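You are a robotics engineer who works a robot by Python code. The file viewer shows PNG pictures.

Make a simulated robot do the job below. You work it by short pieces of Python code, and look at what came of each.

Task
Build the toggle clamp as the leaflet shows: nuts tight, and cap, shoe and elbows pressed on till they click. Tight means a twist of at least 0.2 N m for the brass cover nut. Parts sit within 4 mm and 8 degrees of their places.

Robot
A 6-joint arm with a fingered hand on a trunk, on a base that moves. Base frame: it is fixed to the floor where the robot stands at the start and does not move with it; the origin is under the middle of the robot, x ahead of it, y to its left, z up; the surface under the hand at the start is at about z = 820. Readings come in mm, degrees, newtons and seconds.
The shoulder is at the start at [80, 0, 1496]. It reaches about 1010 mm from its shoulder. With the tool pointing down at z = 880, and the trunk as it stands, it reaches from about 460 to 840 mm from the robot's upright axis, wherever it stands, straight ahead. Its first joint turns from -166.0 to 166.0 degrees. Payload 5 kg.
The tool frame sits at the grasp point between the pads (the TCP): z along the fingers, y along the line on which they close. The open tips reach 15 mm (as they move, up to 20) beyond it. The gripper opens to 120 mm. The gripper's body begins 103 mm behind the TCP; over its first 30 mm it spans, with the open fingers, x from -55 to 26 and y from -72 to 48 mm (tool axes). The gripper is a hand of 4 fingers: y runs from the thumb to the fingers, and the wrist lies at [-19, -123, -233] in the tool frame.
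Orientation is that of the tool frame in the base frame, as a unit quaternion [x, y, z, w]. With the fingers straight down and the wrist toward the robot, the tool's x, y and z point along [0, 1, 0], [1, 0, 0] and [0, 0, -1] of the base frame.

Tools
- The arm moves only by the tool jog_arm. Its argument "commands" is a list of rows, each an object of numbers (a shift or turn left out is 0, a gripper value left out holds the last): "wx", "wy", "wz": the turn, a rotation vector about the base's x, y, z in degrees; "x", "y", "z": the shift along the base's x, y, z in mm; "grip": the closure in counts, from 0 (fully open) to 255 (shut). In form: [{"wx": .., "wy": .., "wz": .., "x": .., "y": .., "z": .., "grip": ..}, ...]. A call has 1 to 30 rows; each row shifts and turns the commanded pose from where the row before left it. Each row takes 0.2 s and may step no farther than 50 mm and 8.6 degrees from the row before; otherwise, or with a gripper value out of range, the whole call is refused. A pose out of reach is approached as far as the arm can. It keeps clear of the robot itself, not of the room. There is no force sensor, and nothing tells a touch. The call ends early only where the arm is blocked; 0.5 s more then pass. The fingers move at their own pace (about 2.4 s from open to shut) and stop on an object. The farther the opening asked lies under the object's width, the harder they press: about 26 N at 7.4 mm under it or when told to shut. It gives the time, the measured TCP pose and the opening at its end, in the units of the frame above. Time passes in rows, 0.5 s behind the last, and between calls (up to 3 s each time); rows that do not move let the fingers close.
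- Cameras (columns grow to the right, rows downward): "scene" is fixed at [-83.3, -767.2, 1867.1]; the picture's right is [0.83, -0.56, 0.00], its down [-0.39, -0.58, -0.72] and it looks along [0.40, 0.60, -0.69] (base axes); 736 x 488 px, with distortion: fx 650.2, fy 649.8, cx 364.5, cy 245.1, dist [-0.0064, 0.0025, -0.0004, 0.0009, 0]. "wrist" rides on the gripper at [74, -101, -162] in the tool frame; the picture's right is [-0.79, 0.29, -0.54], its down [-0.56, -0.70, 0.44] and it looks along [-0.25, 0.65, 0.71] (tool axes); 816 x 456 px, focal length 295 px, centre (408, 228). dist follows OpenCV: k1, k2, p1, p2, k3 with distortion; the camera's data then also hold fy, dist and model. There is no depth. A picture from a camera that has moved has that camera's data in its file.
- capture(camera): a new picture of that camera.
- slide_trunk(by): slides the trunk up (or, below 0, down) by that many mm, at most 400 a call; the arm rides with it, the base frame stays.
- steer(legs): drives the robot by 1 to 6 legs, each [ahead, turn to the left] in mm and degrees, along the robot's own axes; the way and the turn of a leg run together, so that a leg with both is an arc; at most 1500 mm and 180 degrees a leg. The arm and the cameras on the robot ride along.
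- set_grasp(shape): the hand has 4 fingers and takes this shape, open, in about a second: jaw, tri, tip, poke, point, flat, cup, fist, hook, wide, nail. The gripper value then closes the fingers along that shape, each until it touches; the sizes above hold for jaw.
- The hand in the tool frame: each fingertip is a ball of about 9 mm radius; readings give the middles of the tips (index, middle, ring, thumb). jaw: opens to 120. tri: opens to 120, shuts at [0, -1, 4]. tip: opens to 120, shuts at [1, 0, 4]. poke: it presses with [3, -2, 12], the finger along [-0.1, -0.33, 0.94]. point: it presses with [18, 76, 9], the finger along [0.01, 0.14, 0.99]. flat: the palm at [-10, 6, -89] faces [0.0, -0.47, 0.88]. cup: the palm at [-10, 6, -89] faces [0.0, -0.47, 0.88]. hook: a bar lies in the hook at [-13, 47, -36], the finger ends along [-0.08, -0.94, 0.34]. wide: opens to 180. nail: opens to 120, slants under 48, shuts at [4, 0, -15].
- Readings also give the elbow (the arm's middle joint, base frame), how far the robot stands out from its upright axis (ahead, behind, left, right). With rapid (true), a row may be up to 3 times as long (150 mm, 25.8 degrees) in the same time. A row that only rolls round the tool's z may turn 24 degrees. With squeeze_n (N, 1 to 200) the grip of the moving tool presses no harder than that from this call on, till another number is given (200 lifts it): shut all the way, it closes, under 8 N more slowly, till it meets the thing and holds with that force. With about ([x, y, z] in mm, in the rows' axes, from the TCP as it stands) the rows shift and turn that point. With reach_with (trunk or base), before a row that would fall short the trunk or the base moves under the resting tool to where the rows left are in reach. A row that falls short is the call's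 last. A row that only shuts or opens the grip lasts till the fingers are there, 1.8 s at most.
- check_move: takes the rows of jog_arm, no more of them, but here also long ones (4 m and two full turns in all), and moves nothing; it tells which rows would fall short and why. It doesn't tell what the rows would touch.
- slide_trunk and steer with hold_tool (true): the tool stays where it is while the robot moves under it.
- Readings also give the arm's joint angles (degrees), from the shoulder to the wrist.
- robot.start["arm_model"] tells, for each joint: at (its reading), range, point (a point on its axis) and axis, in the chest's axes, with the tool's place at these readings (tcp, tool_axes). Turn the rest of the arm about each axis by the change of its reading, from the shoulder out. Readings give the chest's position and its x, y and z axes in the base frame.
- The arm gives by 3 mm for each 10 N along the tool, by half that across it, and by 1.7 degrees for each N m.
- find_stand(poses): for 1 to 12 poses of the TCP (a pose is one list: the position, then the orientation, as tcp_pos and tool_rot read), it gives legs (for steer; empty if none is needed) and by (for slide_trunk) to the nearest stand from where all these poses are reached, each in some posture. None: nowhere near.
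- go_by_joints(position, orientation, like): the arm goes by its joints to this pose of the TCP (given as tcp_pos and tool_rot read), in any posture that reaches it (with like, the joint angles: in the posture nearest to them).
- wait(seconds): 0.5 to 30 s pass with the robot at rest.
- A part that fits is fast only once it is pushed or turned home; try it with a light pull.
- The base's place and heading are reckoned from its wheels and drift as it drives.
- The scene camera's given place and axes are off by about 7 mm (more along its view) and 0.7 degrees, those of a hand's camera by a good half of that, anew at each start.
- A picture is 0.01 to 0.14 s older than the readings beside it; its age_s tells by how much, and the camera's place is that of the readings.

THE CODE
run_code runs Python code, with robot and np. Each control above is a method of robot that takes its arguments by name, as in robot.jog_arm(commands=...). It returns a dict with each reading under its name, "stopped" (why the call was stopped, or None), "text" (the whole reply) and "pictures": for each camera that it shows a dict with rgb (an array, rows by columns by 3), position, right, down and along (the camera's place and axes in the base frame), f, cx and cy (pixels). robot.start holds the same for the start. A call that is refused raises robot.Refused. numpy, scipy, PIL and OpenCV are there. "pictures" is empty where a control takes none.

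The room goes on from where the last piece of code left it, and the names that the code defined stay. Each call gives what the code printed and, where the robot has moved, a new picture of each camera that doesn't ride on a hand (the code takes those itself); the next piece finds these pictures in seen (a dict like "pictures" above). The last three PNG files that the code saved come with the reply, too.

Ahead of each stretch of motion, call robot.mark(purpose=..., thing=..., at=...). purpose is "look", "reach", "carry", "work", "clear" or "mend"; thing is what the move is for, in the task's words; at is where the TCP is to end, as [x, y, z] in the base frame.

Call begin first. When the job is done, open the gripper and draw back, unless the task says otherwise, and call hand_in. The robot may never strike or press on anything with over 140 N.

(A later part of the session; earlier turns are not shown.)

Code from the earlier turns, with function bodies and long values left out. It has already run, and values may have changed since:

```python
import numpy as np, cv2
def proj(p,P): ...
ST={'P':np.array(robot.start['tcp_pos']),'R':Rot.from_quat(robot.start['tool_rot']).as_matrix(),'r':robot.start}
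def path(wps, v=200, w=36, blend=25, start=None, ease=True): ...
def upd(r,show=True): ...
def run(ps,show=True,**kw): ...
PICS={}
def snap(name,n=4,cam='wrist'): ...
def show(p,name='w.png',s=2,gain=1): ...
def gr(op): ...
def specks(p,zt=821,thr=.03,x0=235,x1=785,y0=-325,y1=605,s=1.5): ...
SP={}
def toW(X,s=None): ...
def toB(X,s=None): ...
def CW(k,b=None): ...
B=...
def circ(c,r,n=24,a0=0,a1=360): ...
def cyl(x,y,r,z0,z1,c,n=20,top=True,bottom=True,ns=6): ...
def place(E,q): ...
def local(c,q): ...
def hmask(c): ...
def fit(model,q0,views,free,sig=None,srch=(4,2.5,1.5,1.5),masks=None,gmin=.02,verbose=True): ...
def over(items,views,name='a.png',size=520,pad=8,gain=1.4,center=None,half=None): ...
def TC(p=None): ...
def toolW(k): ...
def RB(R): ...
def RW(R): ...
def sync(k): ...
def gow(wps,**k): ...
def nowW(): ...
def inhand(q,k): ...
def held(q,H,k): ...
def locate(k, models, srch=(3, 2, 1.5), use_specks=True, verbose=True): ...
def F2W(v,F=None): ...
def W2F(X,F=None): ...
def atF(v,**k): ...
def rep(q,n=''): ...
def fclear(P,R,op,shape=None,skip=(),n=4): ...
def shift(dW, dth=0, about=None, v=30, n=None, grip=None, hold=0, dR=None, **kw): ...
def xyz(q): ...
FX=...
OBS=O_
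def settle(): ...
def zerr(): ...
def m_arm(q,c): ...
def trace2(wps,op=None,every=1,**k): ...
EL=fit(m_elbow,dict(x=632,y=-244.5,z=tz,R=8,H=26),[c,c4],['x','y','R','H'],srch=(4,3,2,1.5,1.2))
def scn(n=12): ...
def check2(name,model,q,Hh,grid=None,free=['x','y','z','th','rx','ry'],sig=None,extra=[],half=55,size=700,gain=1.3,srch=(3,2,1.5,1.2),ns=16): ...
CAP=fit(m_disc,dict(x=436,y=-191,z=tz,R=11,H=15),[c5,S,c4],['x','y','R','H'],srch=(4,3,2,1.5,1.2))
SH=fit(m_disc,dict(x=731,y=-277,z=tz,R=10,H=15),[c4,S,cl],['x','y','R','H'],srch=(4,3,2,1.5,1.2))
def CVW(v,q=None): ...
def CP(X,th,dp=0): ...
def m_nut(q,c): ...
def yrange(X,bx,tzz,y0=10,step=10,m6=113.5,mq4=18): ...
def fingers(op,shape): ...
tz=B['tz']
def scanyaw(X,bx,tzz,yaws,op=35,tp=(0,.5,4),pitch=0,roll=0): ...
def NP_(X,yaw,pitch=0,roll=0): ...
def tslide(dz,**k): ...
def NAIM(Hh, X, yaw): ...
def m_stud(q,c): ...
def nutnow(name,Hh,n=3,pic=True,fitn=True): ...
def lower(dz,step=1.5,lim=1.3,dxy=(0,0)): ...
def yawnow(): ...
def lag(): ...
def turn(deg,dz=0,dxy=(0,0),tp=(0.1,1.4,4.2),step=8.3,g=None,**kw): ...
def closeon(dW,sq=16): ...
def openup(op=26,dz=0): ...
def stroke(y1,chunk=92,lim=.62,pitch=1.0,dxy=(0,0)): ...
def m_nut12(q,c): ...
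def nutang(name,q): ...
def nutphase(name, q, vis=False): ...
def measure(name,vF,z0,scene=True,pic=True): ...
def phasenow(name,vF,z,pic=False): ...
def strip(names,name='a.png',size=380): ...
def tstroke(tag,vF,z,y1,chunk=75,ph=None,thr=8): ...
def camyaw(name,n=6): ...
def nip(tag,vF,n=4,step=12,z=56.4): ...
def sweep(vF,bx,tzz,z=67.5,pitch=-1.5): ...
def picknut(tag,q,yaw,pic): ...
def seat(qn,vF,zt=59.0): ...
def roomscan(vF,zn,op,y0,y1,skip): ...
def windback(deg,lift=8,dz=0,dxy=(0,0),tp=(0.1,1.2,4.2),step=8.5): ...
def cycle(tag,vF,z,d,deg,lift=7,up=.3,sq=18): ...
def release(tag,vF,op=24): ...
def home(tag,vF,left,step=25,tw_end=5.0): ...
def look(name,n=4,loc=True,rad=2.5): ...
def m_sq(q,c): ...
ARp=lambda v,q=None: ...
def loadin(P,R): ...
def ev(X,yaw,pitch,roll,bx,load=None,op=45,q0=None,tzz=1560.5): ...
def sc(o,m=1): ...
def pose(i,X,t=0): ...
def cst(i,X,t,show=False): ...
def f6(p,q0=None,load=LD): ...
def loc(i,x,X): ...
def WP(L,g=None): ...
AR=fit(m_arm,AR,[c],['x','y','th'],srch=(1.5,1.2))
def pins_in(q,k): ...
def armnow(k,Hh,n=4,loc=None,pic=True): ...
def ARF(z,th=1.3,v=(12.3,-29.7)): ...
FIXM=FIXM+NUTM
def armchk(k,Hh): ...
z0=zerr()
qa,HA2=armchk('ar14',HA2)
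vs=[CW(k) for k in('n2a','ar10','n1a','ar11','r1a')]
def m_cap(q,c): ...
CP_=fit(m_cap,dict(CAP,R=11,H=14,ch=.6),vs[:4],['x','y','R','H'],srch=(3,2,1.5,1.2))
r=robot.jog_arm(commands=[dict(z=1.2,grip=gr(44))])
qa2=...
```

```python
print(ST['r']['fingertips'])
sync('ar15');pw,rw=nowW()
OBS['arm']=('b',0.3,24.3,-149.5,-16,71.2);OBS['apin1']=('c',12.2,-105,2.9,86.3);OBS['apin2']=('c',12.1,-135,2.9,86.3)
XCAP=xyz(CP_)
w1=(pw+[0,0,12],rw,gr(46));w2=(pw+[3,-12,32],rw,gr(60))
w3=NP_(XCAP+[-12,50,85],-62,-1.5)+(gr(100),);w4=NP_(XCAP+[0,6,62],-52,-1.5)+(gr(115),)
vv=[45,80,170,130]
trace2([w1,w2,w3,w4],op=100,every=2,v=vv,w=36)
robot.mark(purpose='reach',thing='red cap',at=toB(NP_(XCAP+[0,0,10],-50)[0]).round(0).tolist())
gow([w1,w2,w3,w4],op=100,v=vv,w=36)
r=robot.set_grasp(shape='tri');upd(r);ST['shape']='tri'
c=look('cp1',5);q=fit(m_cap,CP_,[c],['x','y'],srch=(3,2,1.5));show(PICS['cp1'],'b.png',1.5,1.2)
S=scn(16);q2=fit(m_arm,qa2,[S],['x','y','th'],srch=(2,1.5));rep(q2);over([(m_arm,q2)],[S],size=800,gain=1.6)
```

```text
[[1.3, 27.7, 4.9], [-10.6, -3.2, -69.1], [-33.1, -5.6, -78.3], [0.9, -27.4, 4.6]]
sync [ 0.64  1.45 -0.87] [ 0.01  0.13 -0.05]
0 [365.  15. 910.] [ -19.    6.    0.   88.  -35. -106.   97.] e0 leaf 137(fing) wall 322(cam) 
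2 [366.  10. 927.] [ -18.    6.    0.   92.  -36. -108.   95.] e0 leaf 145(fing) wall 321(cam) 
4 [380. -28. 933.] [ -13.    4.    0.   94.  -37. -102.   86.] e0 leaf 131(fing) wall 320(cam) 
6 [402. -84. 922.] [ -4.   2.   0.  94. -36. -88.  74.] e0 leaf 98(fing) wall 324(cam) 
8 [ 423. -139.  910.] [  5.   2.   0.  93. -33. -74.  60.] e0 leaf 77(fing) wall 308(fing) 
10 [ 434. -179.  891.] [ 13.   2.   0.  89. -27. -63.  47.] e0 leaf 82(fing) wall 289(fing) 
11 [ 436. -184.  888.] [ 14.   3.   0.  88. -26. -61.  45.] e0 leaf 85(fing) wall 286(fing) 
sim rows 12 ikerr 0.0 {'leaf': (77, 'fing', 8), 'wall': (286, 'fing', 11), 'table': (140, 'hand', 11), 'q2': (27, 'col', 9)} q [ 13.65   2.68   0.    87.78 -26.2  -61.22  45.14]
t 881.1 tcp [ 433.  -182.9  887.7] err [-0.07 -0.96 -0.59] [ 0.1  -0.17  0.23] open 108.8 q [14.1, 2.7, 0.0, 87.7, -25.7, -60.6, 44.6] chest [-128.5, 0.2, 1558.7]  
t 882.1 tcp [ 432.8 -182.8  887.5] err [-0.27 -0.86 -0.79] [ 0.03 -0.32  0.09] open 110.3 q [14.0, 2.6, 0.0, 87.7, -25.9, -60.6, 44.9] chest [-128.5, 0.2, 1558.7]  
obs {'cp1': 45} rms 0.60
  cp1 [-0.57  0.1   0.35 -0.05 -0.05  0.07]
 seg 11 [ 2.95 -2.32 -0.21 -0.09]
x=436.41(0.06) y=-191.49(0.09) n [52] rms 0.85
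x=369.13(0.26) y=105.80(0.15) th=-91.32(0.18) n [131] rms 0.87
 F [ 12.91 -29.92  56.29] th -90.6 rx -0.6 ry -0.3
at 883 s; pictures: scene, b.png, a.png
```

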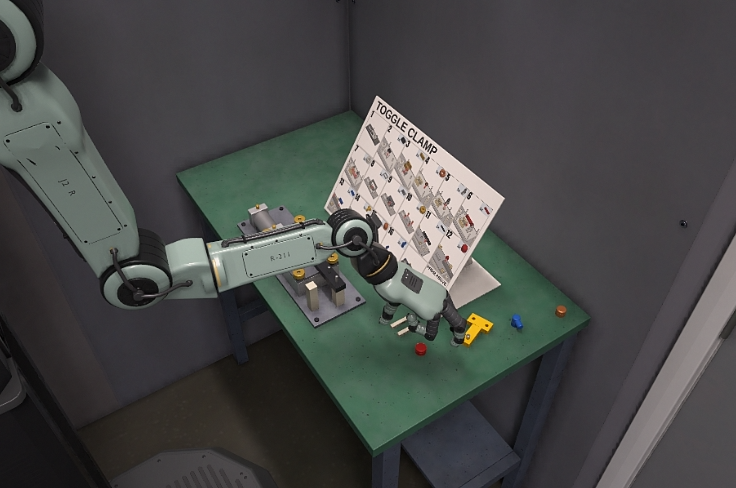

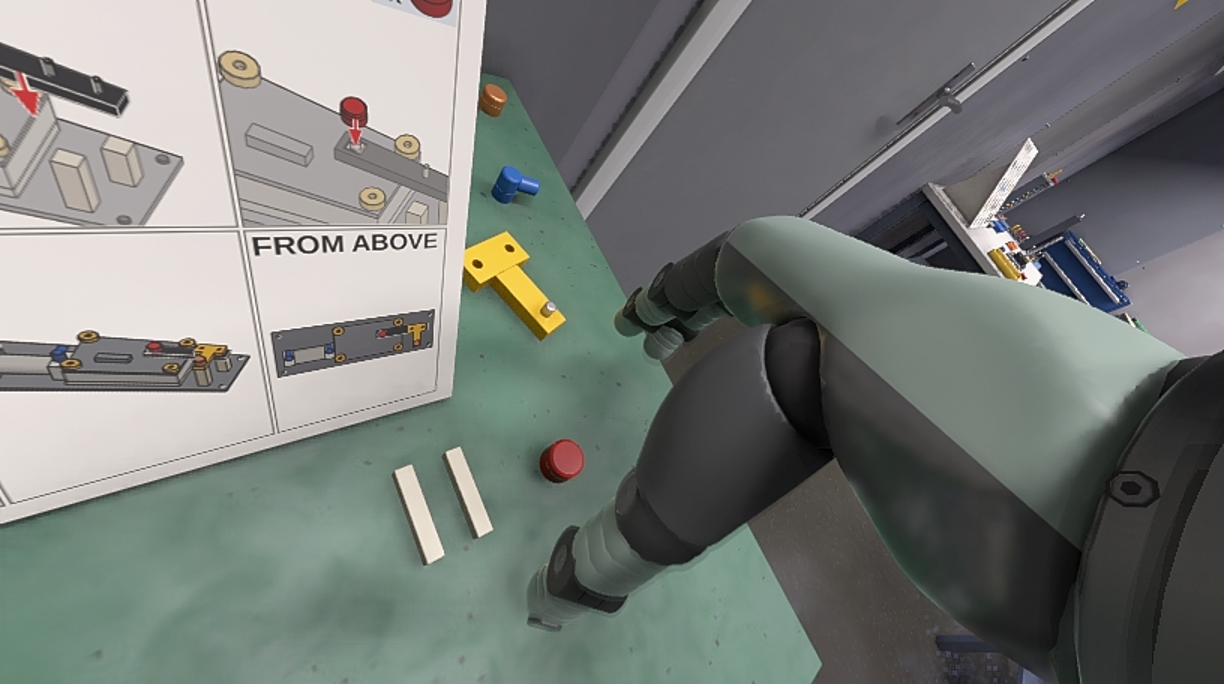

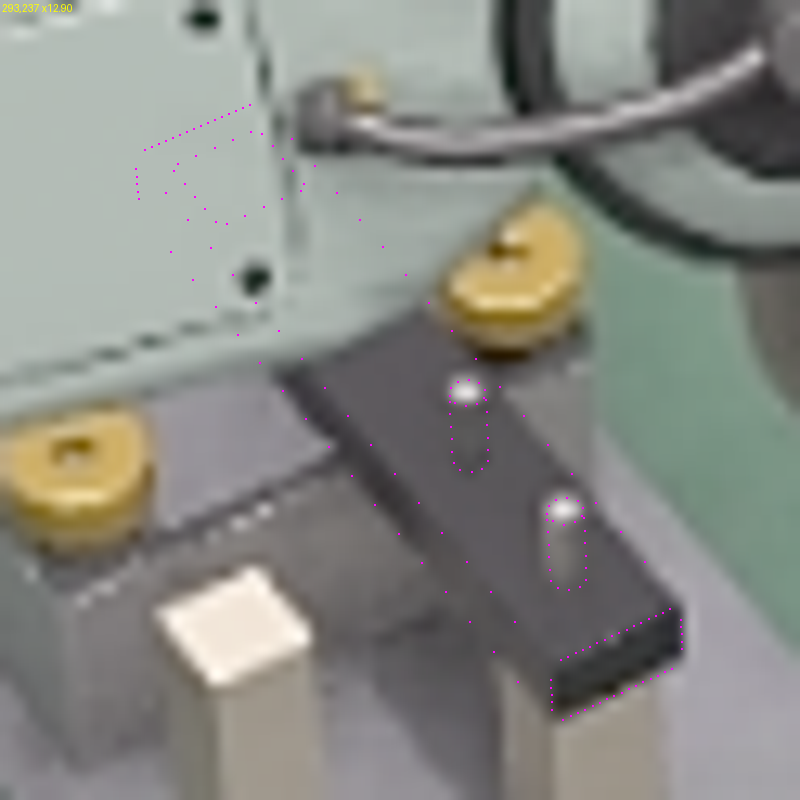

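```python
CP_=dict(CP_,x=q['x'],y=q['y'],R=10.9,H=15.0,ch=.8);XCAP=xyz(CP_);sync('cp1')
NT=(0.1,1.4,4.1);X_=XCAP+[0,0,10.2]
gow([NP_(X_+[0,0,26],-50,-1.5)+(gr(29),),NP_(X_+[0,0,15],-50,-1.5)+(gr(29),),NP_(X_,-50,-1.5)+(gr(29),)],v=[20,25,35],op=60);settle()
c=look('cp2',5);q=fit(m_cap,CP_,[c],['x','y'],srch=(3,2,1.5));P,R=toolW('cp2');o=R.T@(xyz(q)+[0,0,10.2]-P);print(o,ST['r']['fingertips'])
over([(m_cap,q)],[c],half=45,size=600)
```

```text
sync [-0.67 -0.33  0.57] [ 0.08 -0.3   0.09]
sim rows 13 ikerr 0.0 {'leaf': (59, 'fing', 12), 'wall': (289, 'fing', 6), 'table': (88, 'hand', 12), 'q2': (27, 'col', 0)} q [ 15.07   3.95   0.    77.45 -27.11 -51.59  46.35]
t 885.4 tcp [ 434.  -189.9  837.1] err [ 1.12 -1.87  0.59] [-0.31 -0.06 -0.22] open 28.4 q [15.0, 4.4, 0.0, 76.7, -27.7, -51.4, 47.0] chest [-129.2, 1.1, 1559.2]  
t 885.9 tcp [ 434.  -189.8  837.1] err [ 1.12 -1.77  0.59] [-0.31 -0.06 -0.22] open 27.8 q [15.0, 4.4, 0.0, 76.7, -27.6, -51.5, 46.9] chest [-129.1, 1.2, 1559.2]  
obs {'cp2': 36} rms 0.61
  cp2 [ 0.49  0.41 -0.01 -0.08  0.08 -0.02]
 seg 11 [ 2.96 -2.32 -0.21 -0.09]
x=436.13(0.09) y=-191.35(0.10) n [33] rms 1.05
[-0.5   0.55  4.64] [[11.0, 22.6, 5.6], [-10.9, 22.5, 4.5], [-32.9, -7.7, -65.4], [-0.1, -25.2, 4.0]]
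at 886 s; pictures: scene, a.png
```

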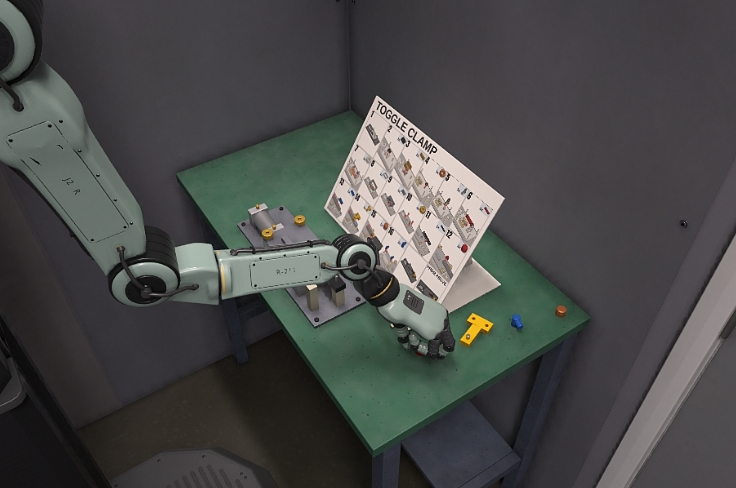

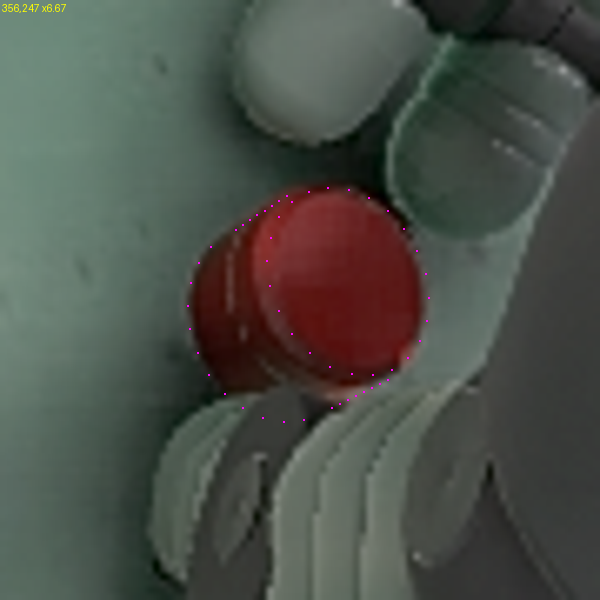

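```python
d=R@(o-np.array(NT));closeon(d*[1,1,.8],sq=14);settle()
c=look('cp3',5);q2=fit(m_cap,q,[c],['x','y'],sig=dict(x=1,y=1),srch=(3,2,1.5));q3=fit(m_cap,q2,[c],['x','y','rx','ry'],sig=dict(x=1,y=1,rx=3,ry=3),srch=(2,1.5));over([(m_cap,q2)],[c],half=40,size=600)
HC=inhand(q2,'cp3');print(HC[0],ST['r']['fingertips'])
```

```text
closed op 11.5 [[11.1, 14.7, 4.8], [-12.8, 15.3, 4.2], [-32.6, -7.7, -69.7], [-0.5, -16.4, 4.4]] err [ 1.2 -1.2  0. ] lag [-0.24  0.1   0.25]
t 887.7 tcp [ 433.1 -189.1  836.2] err [ 1.22 -1.32  0.14] [-0.24  0.1   0.25] open 11.1 q [15.2, 4.1, 0.0, 77.1, -27.2, -51.2, 46.2] chest [-129.0, 1.1, 1559.2]  
obs {'cp3': 40} rms 0.61
  cp3 [-0.45 -0.34  0.05 -0.05 -0.02 -0.06]
 seg 11 [ 2.97 -2.32 -0.21 -0.09]
x=435.92(0.13) y=-190.50(0.13) n [18] rms 1.01
x=435.67(0.18) y=-191.06(0.21) rx=-2.35(0.90) ry=1.40(1.28) n [19] rms 0.72
[ 1.17  0.91 14.47] [[11.1, 14.7, 4.8], [-10.9, 14.2, 5.2], [-33.3, -6.9, -74.9], [-0.5, -16.4, 4.4]]
at 888 s; pictures: scene, a.png
```

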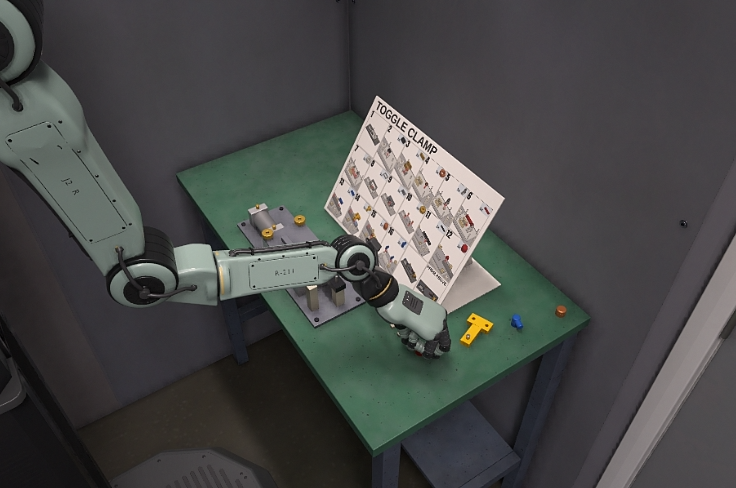

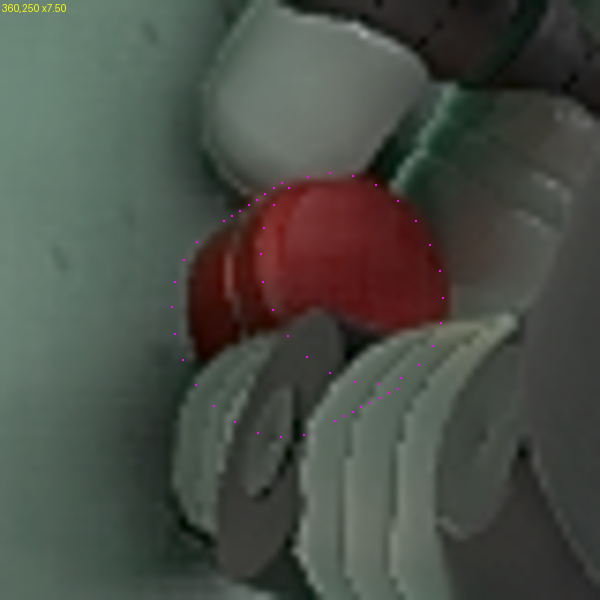

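```python
def chroma(c,kind):
    a=c['rgb'].astype(np.float32)+4;s=a.sum(2)
    v={'red':(a[...,0]-a[...,1])/s*2.2,'blue':(a[...,2]-a[...,0])/s*2.2,'orange':(a[...,0]-a[...,2])/s*2.5,'yellow':(a[...,0]+a[...,1]-2*a[...,2])/s*1.3}[kind]
    g=np.clip(v+.15,0,1)**2
    return dict(c,rgb=np.repeat((g*255).astype(np.uint8)[...,None],3,2))
def m_sil(q,c):
    a=np.degrees(np.arctan2(c[1],c[0]))
    return np.r_[cyl(0,0,q['R'],0,q['H']-q['ch'],c,n=28,top=False,ns=8),circ((0,0,q['H']-q['ch']*.3),q['R']-q['ch']*.3,16,a+100,a+260)]
vs=[CW(k) for k in('cp1','cp2','n2a','ar10')]
CS=fit(m_sil,dict(CP_,ch=1.5),vs,['x','y','R','H'],srch=(2,1.5,1.2))
CS2=fit(m_sil,CS,[chroma(c,'red') for c in vs],['x','y','R','H'],srch=(2.5,2,1.5))
c=CW('cp3')
qs=fit(m_sil,CS2,[chroma(c,'red')],['x','y'],srch=(3,2,1.5));qe=fit(m_sil,dict(CS,x=qs['x'],y=qs['y']),[c],['x','y'],srch=(1.5,1.2))
print(inhand(qs,'cp3')[0],inhand(qe,'cp3')[0])
over([(m_sil,qe)],[c,chroma(c,'red')],half=30,size=600);over([(m_sil,CS)],vs,size=380,name='b.png')
```

```text
x=436.41(0.04) y=-191.34(0.04) R=10.82(0.03) H=14.67(0.12) n [46, 27, 45, 46] rms 0.57
x=436.56(0.05) y=-191.45(0.04) R=10.39(0.04) H=14.91(0.13) n [46, 29, 46, 46] rms 0.93
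x=435.53(0.13) y=-191.91(0.11) n [18] rms 0.82
x=435.76(0.15) y=-191.77(0.14) n [17] rms 0.93
[-0.04  1.73 14.5 ] [ 0.22  1.77 14.5 ]
at 888 s; pictures: a.png, b.png
```

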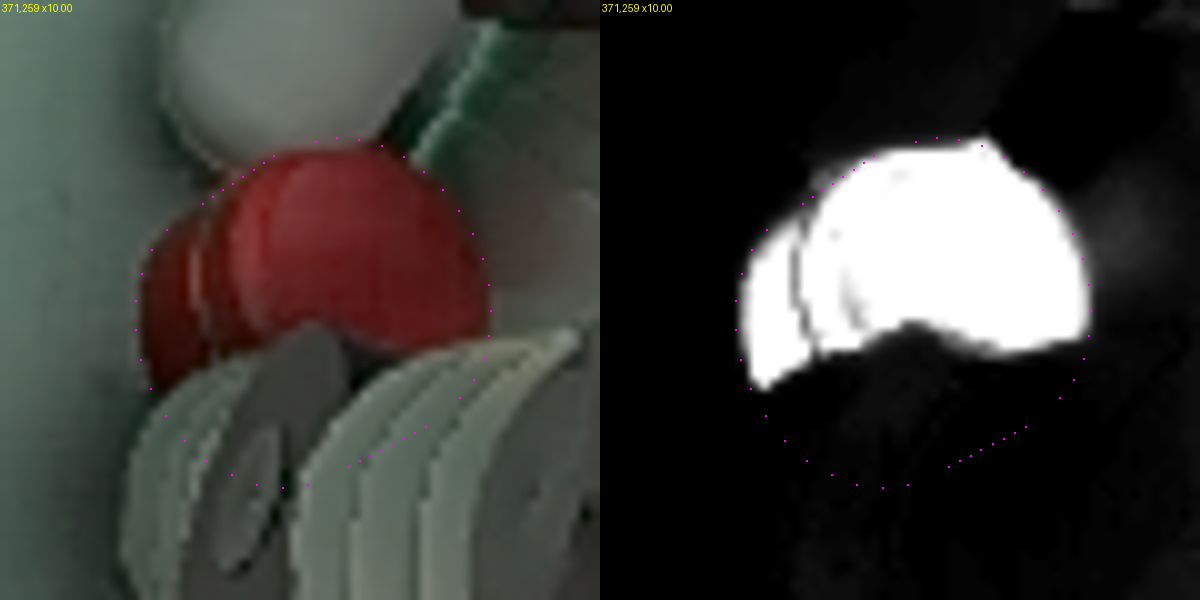

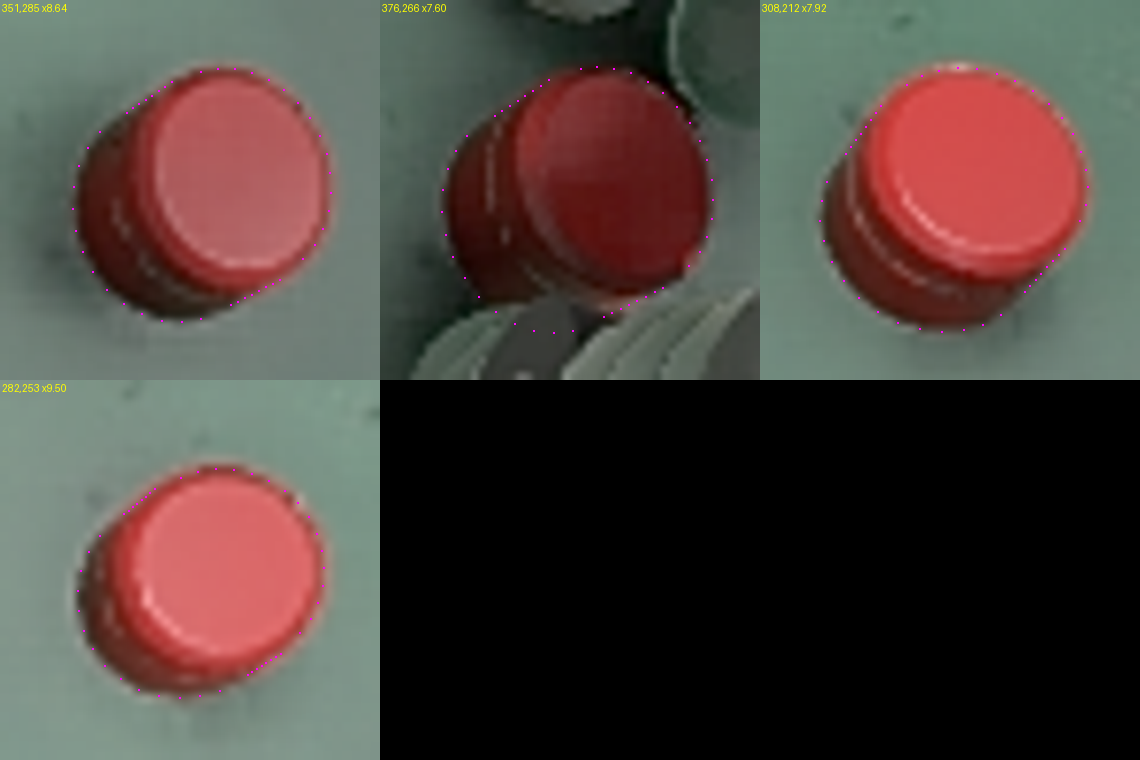

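```python
HC=(np.array([.1,1.75,14.5]),inhand(qe,'cp3')[1]);sync('cp3')
XK=F2W([12.3,-29.7,0])
wp=[NAIM(HC,xyz(qe)+[-1,4,35],-50),NAIM(HC,[425,-90,tz+92],-48),NAIM(HC,XK+[22,-60,100],-44),NAIM(HC,XK+[3,-8,92],-40),NAIM(HC,XK+[0,0,82.5],-40)]
vv=[90,170,170,130,45]
ps=path([(toB(w[0]),RB(w[1])) for w in wp],v=vv,w=36)
print(min(fclear(toW(p),RW(r),12,n=1)[0] for p,r,g in ps))
robot.mark(purpose='carry',thing='red cap',at=toB(NAIM(HC,XK+[0,0,71.3],-40)[0]).round(0).tolist())
gow(wp,op=12,v=vv,w=36);settle()
ARM_M=(m_arm,dict(AR,**dict(atF([12.4,-29.9,57.0]),th=FX['th']-90.3,rx=0,ry=0)))
def partnow(name,model,q,Hh,n=5,extra=[],kind=None,half=40,free=['x','y']):
    p=snap(name,n);p['seg']=ST['seg'];SP[name]=specks(CW(name),B['tz'],thr=.02)
    q0=held(q,Hh,name);c=CW(name)
    uv=proj(c,place(model(q0,local(c,q0)),q0)[:,:3]);m=np.zeros((456,816),np.uint8);cv2.fillConvexPoly(m,cv2.convexHull(uv.astype(np.int32)),255)
    if ST['shape']=='tri':
        tc=TC()
        for X,r_ in fingers(ST['r']['opening'],'tri')[30:45]:
            u=proj(tc,X);cv2.circle(m,(int(u[0]),int(u[1])),int(r_*295/((X-tc['position'])@tc['along'])),255,-1)
    p['extra']=cv2.dilate(m,np.ones((5,5)))
    c=locate(name,FIXM+extra,verbose=False);SP.pop(name);q0=held(q,Hh,name);rep(q0,name+' held')
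    q1=fit(model,q0,[c],free,sig=dict(x=.8,y=.8,z=1,th=3),srch=(2,1.5,1.2),verbose=False);rep(q1,'   seen')
    over([(model,q0)],[c],half=half,size=600)
    return q0,q1
q0,q1=partnow('cp4',m_sil,CS,HC,extra=[ARM_M]);show(PICS['cp4'],'b.png',1.5,1.3)
```

```text
sync [-0.16 -0.08  0.63] [-0.19  0.05  0.15]
(10.3, 'mid', 'cranktop')
sim rows 15 ikerr 0.0 {'leaf': (51, 'fing', 0), 'wall': (299, 'fing', 0), 'table': (94, 'hand', 0), 'q2': (21, 'col', 14)} q [-30.27  -4.36   0.   100.57 -36.37 -82.98  70.53]
t 891.0 tcp [367.3 110.4 916.5] err [ 3.46  0.78 -2.76] [ 0.31 -0.03 -0.29] open 11.0 q [-30.0, -4.2, 0.0, 100.2, -36.2, -82.6, 70.7] chest [-130.1, 1.0, 1559.5]  
t 891.5 tcp [367.3 110.3 916.6] err [ 3.46  0.68 -2.66] [ 0.37  0.13 -0.29] open 11.0 q [-29.9, -4.2, 0.0, 100.3, -36.1, -82.6, 70.7] chest [-130.2, 1.0, 1559.5]  
cp4 held F [ 13.22 -28.9   81.95] th 10.2 rx 0.2 ry 0.2
   seen F [ 13.26 -28.28  81.95] th 10.2 rx 0.2 ry 0.2
at 892 s; pictures: scene, a.png, b.png
```

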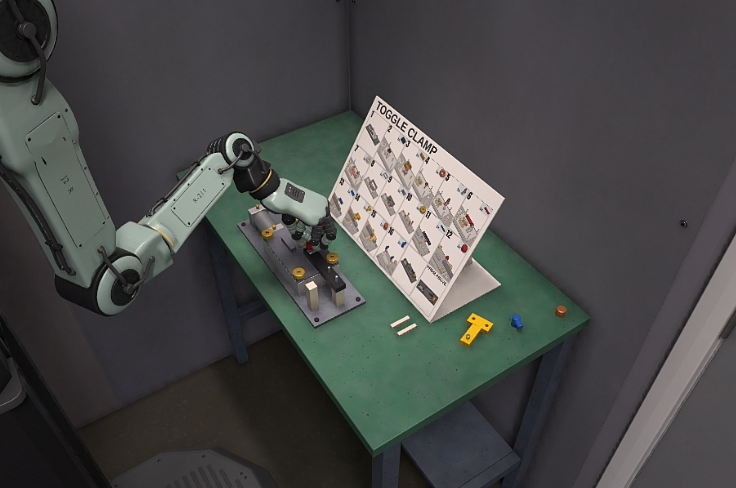

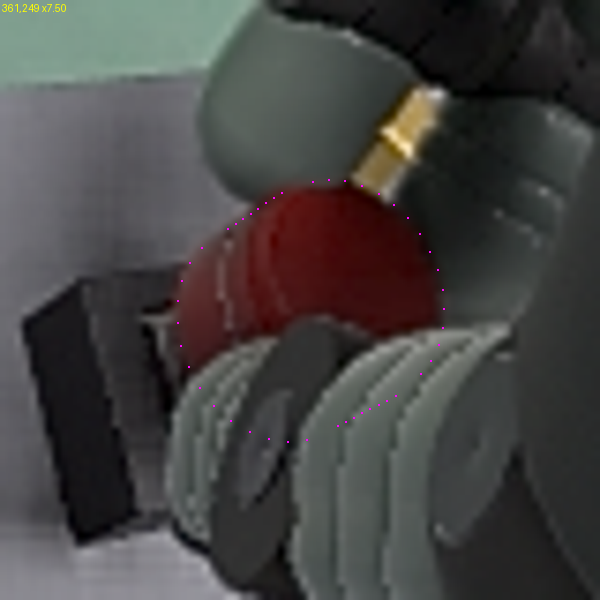

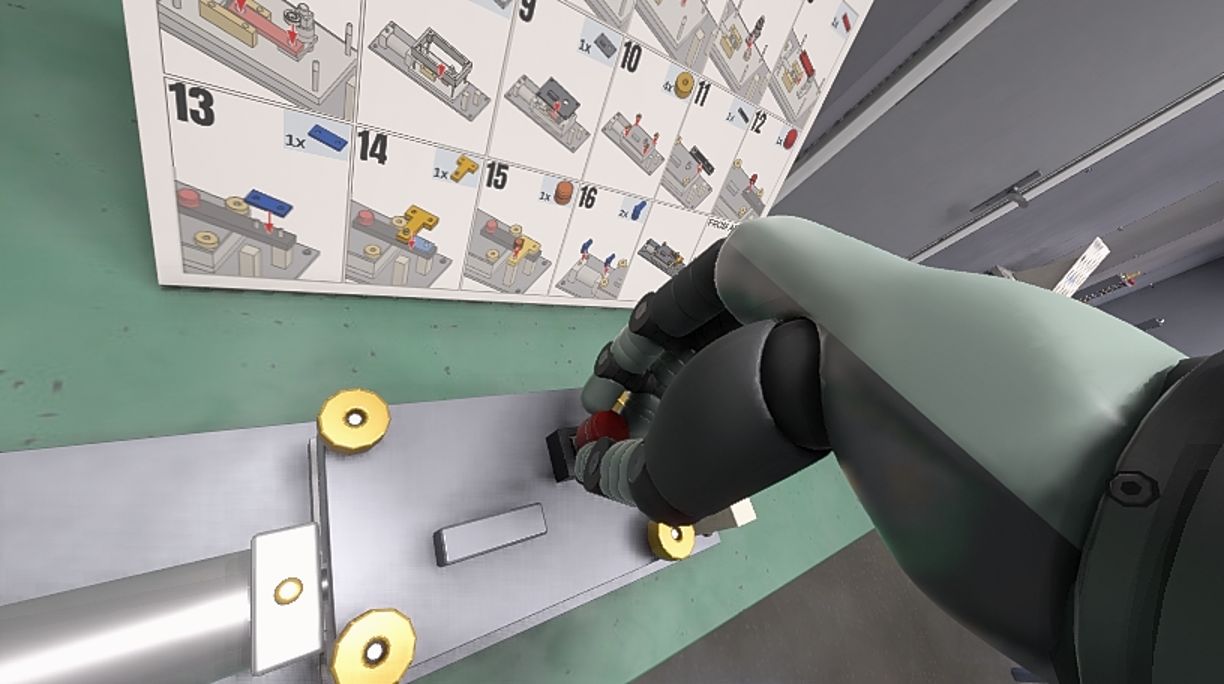

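```python
c=CW('cp4');S=scn(20)
qb=fit(m_sil,q0,[c,S],['x','y','z'],sig=dict(x=1,y=1,z=1),srch=(2,1.5,1.2));rep(qb)
qa_=fit(m_arm,ARM_M[1],[c],['x','y'],sig=dict(x=1,y=1),srch=(2,1.5,1.2),masks=[hmask(c)|PICS['cp4']['extra']]);rep(qa_)
over([(m_sil,qb),ARM_M],[c,S],center=xyz(qb),half=35,size=700,gain=1.8)
```

```text
x=369.85(0.11) y=106.80(0.15) z=903.24(0.20) n [19, 35] rms 0.80
 F [ 13.63 -28.9   81.14] th 10.2 rx 0.2 ry 0.2
x=368.23(0.10) y=105.99(0.06) n [46] rms 0.63
 F [ 12.01 -29.73  57.  ] th -90.3 rx 0.0 ry 0.0
at 892 s; pictures: a.png
```

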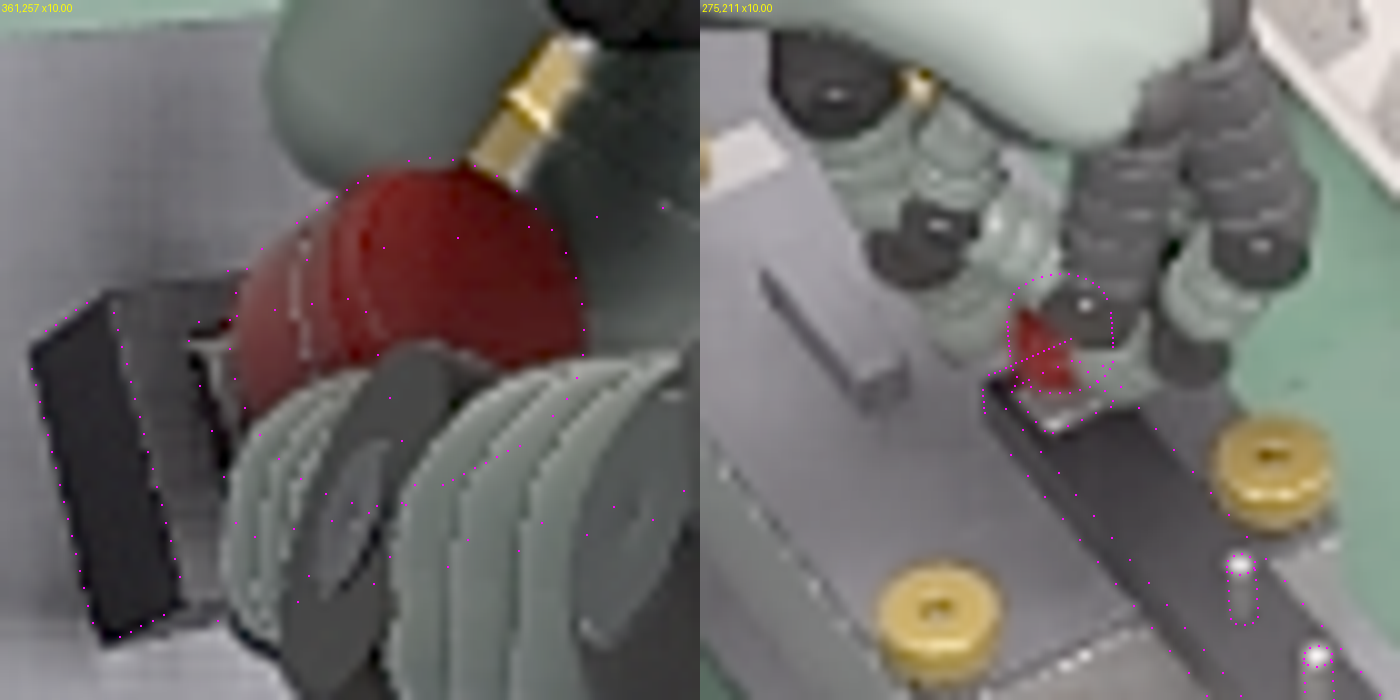

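```python
HC=(np.array([.3,1.65,14.6]),HC[1])
shift([-1.2,-1.05,-2.4],n=1);settle()
q0,q1=partnow('cp5',m_sil,CS,HC,extra=[ARM_M])
```

```text
t 892.0 tcp [363.5 108.4 914.7] err [ 0.86 -0.17 -2.16] [ 0.37  0.13 -0.29] open 11.0 q [-29.9, -4.6, 0.0, 100.2, -36.1, -82.3, 70.9] chest [-130.3, 1.0, 1559.5]  
t 892.5 tcp [363.6 108.4 914.7] err [ 0.96 -0.17 -2.16] [ 0.37  0.13 -0.29] open 10.4 q [-29.9, -4.6, 0.0, 100.2, -36.1, -82.3, 70.9] chest [-130.2, 1.1, 1559.5]  
cp5 held F [ 11.12 -30.72  78.84] th 10.3 rx 0.3 ry -0.1
   seen F [ 10.29 -30.15  78.84] th 10.3 rx 0.3 ry -0.1
at 893 s; pictures: scene, a.png
```

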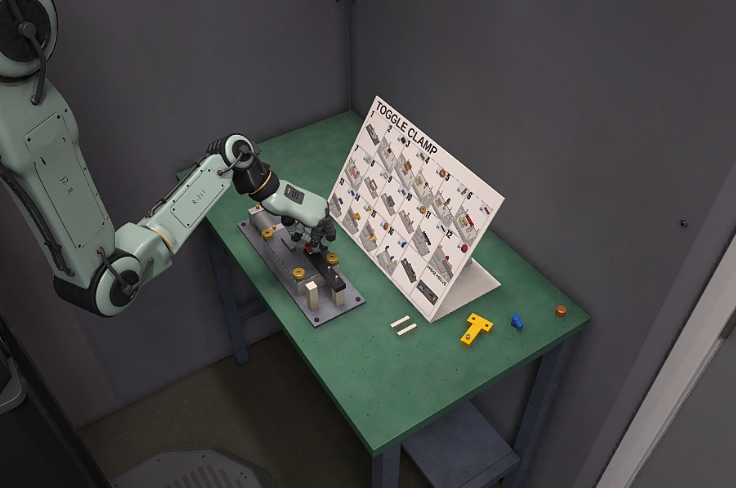

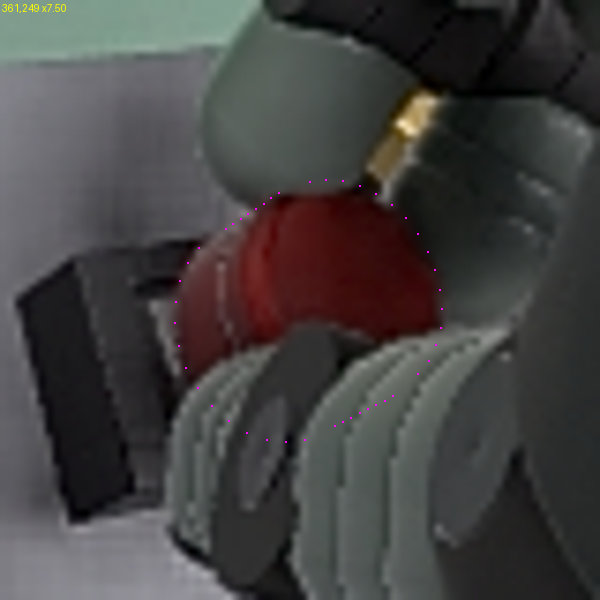

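```python
HC=(HC[0]*.35+inhand(q1,'cp5')[0]*.65,HC[1]);print(HC[0])
shift([1.3,.55,0],n=1)
q0,q1=partnow('cp6',m_sil,CS,HC,extra=[ARM_M])
```

```text
[ 0.24  1.   14.58]
t 892.9 tcp [364.7 107.7 915.9] err [ 0.76 -1.42 -0.96] [ 0.37  0.13 -0.29] open 10.4 q [-29.8, -4.4, 0.0, 100.0, -36.1, -82.3, 70.8] chest [-130.2, 1.1, 1559.5]  
cp6 held F [ 12.11 -30.59  78.86] th 10.3 rx 0.4 ry 0.0
   seen F [ 11.78 -30.57  78.86] th 10.3 rx 0.4 ry 0.0
at 893 s; pictures: scene, a.png
```

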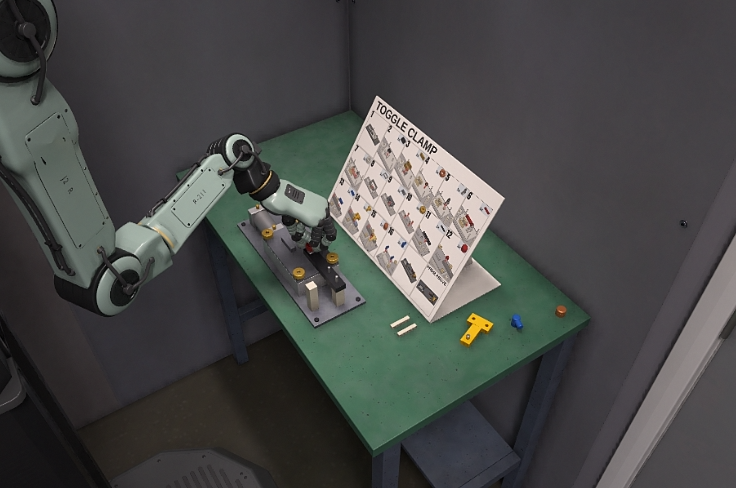

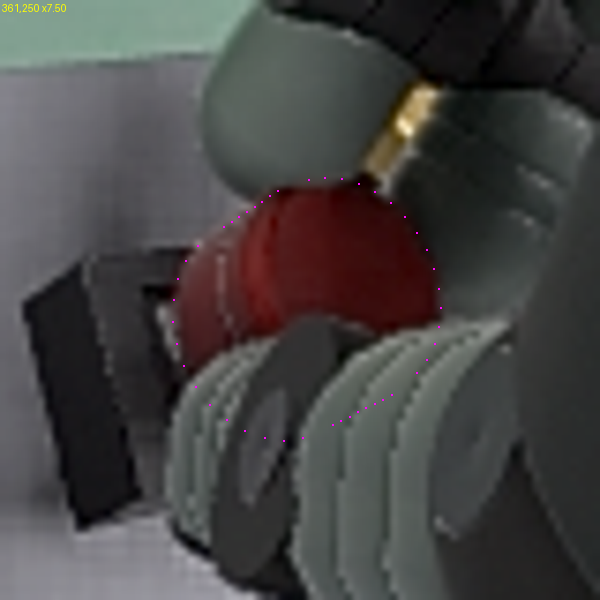

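```python
P,R=ST['P'],ST['R']
run([(P+[.25,.8,-.5],R,None),(P+[.25,.8,-2.5],R,None),(P+[.25,.8,-5],R,None)])
q0,q1=partnow('cp7',m_sil,CS,HC,extra=[ARM_M])
```

```text
t 894.0 tcp [365.6 108.4 907.8] err [ 1.41 -1.52 -4.06] [ 0.22  0.18 -0.3 ] open 10.5 q [-29.9, -4.2, 0.0, 99.0, -36.2, -81.7, 71.3] chest [-129.9, 1.1, 1559.4]  
cp7 held F [ 12.54 -29.74  74.29] th 10.4 rx 0.5 ry 0.2
   seen F [ 12.52 -29.93  74.29] th 10.4 rx 0.5 ry 0.2
at 894 s; pictures: scene, a.png
```

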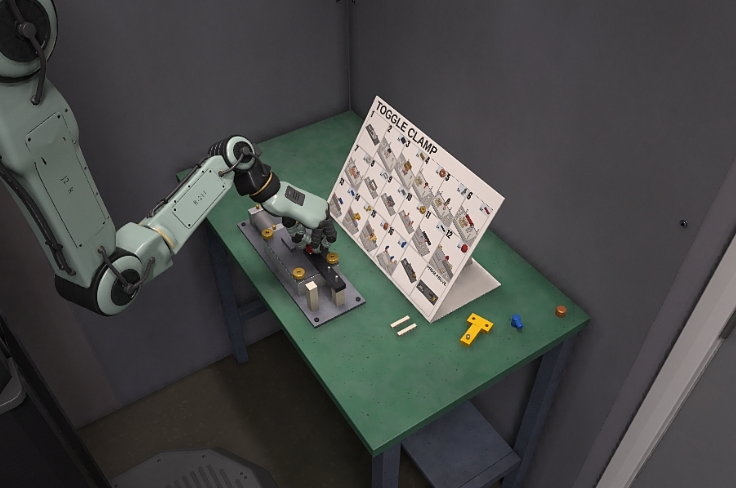

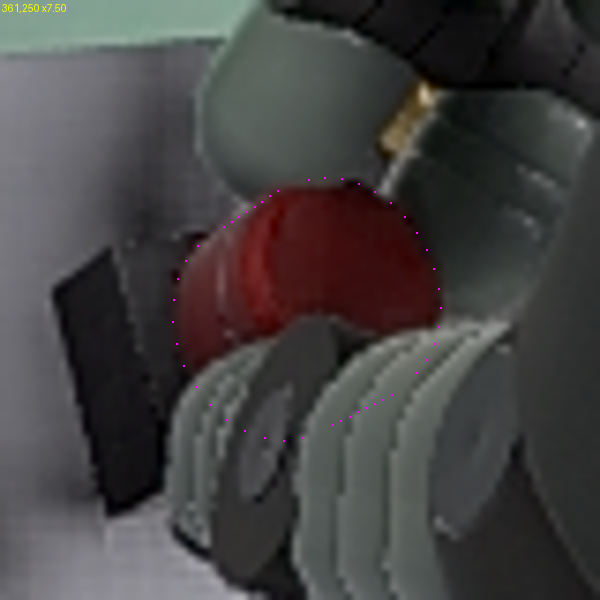

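```python
robot.mark(purpose='work',thing='red cap',at=(ST['P']+[0,0,-4]).round(0).tolist())
def pressrep(name,model,q,Hh,vF,extra,zc):
    q0,q1=partnow(name,model,q,Hh,extra=extra);c=CW(name)
    qz=fit(model,dict(q0,**{k:v for k,v in atF([vF[0],vF[1],W2F(xyz(q0))[2]+.5]).items() if k!='th'}),[c],['z'],srch=(3,2,1.5,1.2),verbose=False)
    zh=W2F(xyz(q0))[2];print('   part z %.2f, hand z %.2f, commanded %.2f -> force %.0f N'%(W2F(xyz(qz))[2],zh,zc,(zh-zc)/.3),ST['r']['fingertips'][0],ST['r']['fingertips'][3]);return qz
zc=74.1
shift([0,0,-5],n=2,hold=1,squeeze_n=24);zc-=5
qz=pressrep('cp8',m_sil,CS,HC,(12.3,-29.8),[ARM_M],zc)
```

```text
t 894.7 tcp [364.3 109.  907.9] err [ 0.11 -0.92  1.04] [ 0.47 -0.08 -0.29] open 9.9 q [-29.9, -4.2, 0.0, 98.5, -36.3, -81.1, 71.8] chest [-131.7, 0.6, 1559.3]  
cp8 held F [ 12.47 -29.44  71.45] th 10.3 rx 0.4 ry -0.1
   seen F [ 12.86 -29.92  71.45] th 10.3 rx 0.4 ry -0.1
   part z 72.66, hand z 71.45, commanded 69.10 -> force 8 N [11.6, 13.0, 4.8] [-0.9, -16.3, 4.3]
at 895 s; pictures: scene, a.png
```

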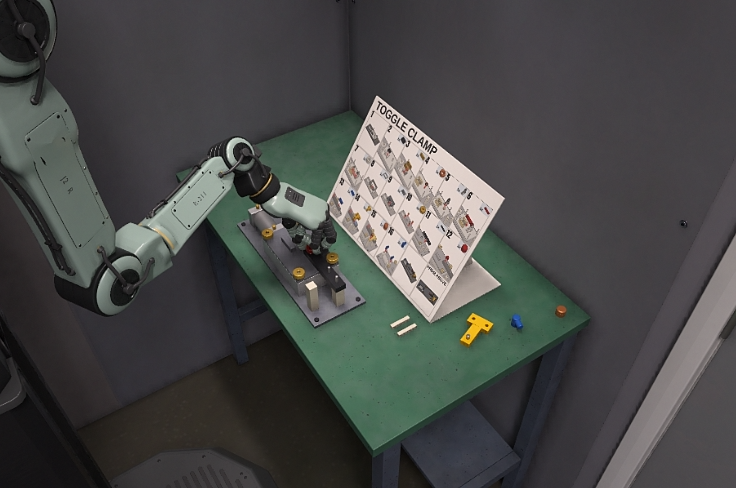

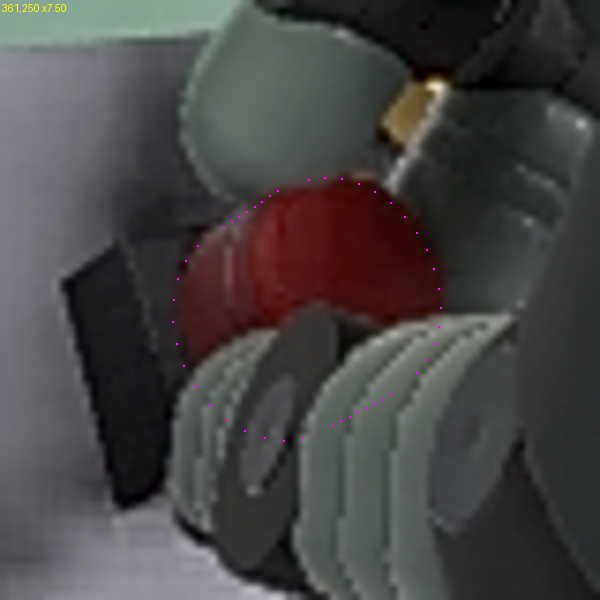

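```python
shift([0,0,-5],n=2,hold=1);zc-=5
qz=pressrep('cp9',m_sil,CS,HC,(12.3,-29.8),[ARM_M],zc)
```

```text
t 895.4 tcp [366.2 110.4 905.4] err [2.01 0.48 3.54] [ 0.36 -0.39 -0.29] open 9.5 q [-30.0, -4.2, 0.0, 98.0, -36.5, -80.7, 72.3] chest [-131.0, 0.7, 1559.5]  
cp9 held F [ 12.61 -28.96  69.48] th 10.3 rx 0.3 ry -0.4
   seen F [ 12.59 -29.39  69.48] th 10.3 rx 0.3 ry -0.4
   part z 71.68, hand z 69.48, commanded 64.10 -> force 18 N [10.3, 11.5, 4.6] [-0.2, -13.3, 3.6]
at 896 s; pictures: scene, a.png
```

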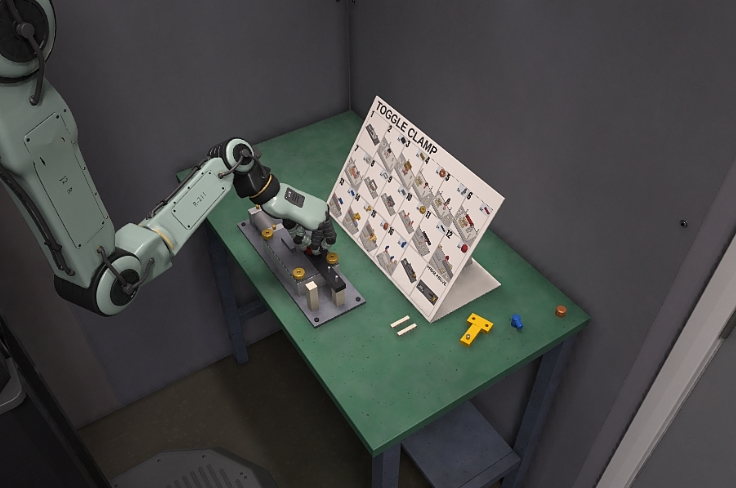

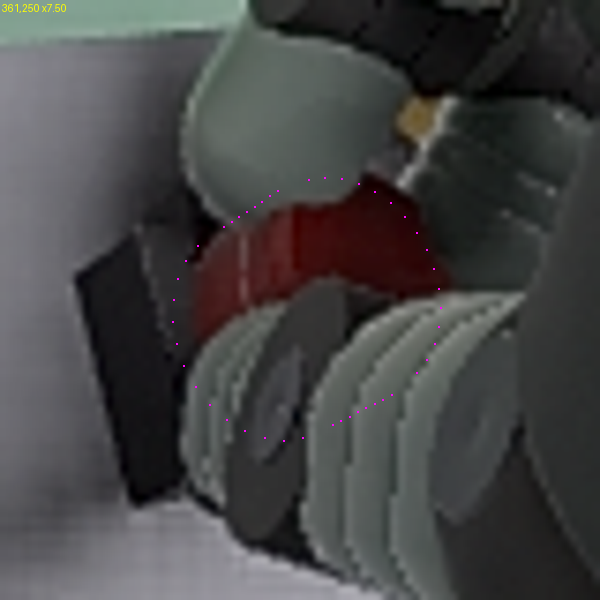

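```python
def armz(name):
    c=CW(name);q=fit(m_arm,ARM_M[1],[c],['z'],srch=(3,2,1.5,1.2),masks=[hmask(c)|PICS[name]['extra']],verbose=False);return W2F(xyz(q))[2]
for k in('cp4','cp7','cp9'):print(k,'arm z %.2f'%armz(k))
shift([0,0,8.5],n=3,hold=1,squeeze_n=14);zc+=8.5
qz=pressrep('cp10',m_sil,CS,HC,(12.3,-29.8),[],zc);print('arm z %.2f'%armz('cp10'))
```

```text
cp4 arm z 56.65
cp7 arm z 58.68
cp9 arm z 57.51
t 896.5 tcp [364.4 109.9 907. ] err [ 0.21 -0.02 -3.36] [ 0.21 -0.07 -0.29] open 8.7 q [-30.0, -4.3, 0.0, 98.6, -36.3, -81.3, 71.8] chest [-128.3, 1.1, 1557.5]  
cp10 held F [ 12.17 -30.24  71.36] th 10.4 rx 0.6 ry 0.3
   seen F [ 12.28 -30.45  71.36] th 10.4 rx 0.6 ry 0.3
   part z 73.96, hand z 71.36, commanded 72.60 -> force -4 N [10.7, 11.7, 4.0] [0.0, -13.9, 3.1]
arm z 60.26
at 897 s; pictures: scene, a.png
```

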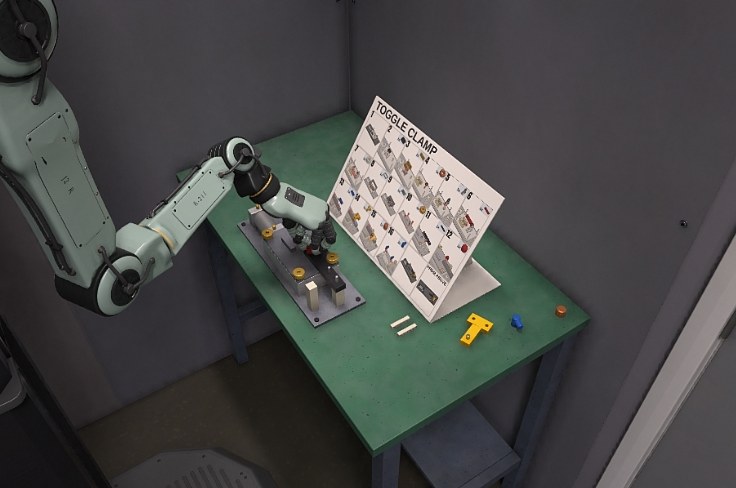

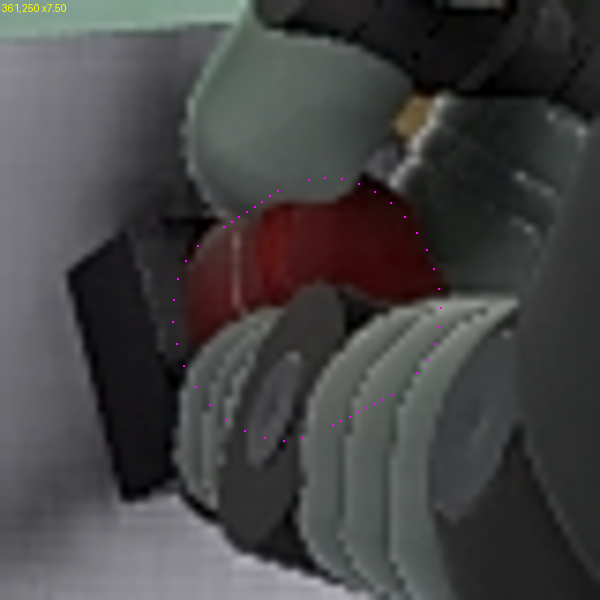

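```python
r=robot.jog_arm(commands=[dict(z=-.8,grip=gr(28))]);ST['P']=ST['P']+[0,0,-.8];upd(r)
q0,q1=partnow('cp11',m_sil,CS,HC,extra=[],n=8);c=CW('cp11');S=scn(24)
qz=fit(m_sil,dict(CS,**atF([12.3,-29.8,72])),[c],['z'],srch=(3,2,1.5,1.2));rep(qz);print('arm z %.2f'%armz('cp11'))
qa_=fit(m_arm,ARM_M[1],[c,S],['x','y','z','th'],sig=dict(x=.5,y=.5),srch=(3,2,1.5,1.2),masks=[hmask(c)|PICS['cp11']['extra'],None]);rep(qa_)
over([(m_sil,qz),(m_arm,qa_)],[c,S],center=xyz(qz),half=30,size=750,gain=2.2)
```

```text
t 898.1 tcp [364.6 109.5 908. ] err [ 0.41 -0.42 -1.56] [ 0.31 -0.02 -0.19] open 28.8 q [-30.0, -4.3, 0.0, 98.7, -36.2, -81.4, 71.6] chest [-128.7, 1.2, 1557.7]  
cp11 held F [ 12.26 -29.27  72.42] th 10.4 rx 0.5 ry 0.1
   seen F [ 12.45 -29.59  72.42] th 10.4 rx 0.5 ry 0.1
z=894.39(0.14) n [30] rms 0.95
 F [ 12.3  -29.8   72.29] th 0.0 rx 0.0 ry 0.0
arm z 58.43
x=368.43(0.08) y=105.39(0.07) z=879.81(0.10) th=-90.97(0.08) n [42, 162] rms 0.84
 F [ 12.22 -30.33  57.71] th -90.3 rx 0.0 ry 0.0
at 898 s; pictures: scene, a.png
```

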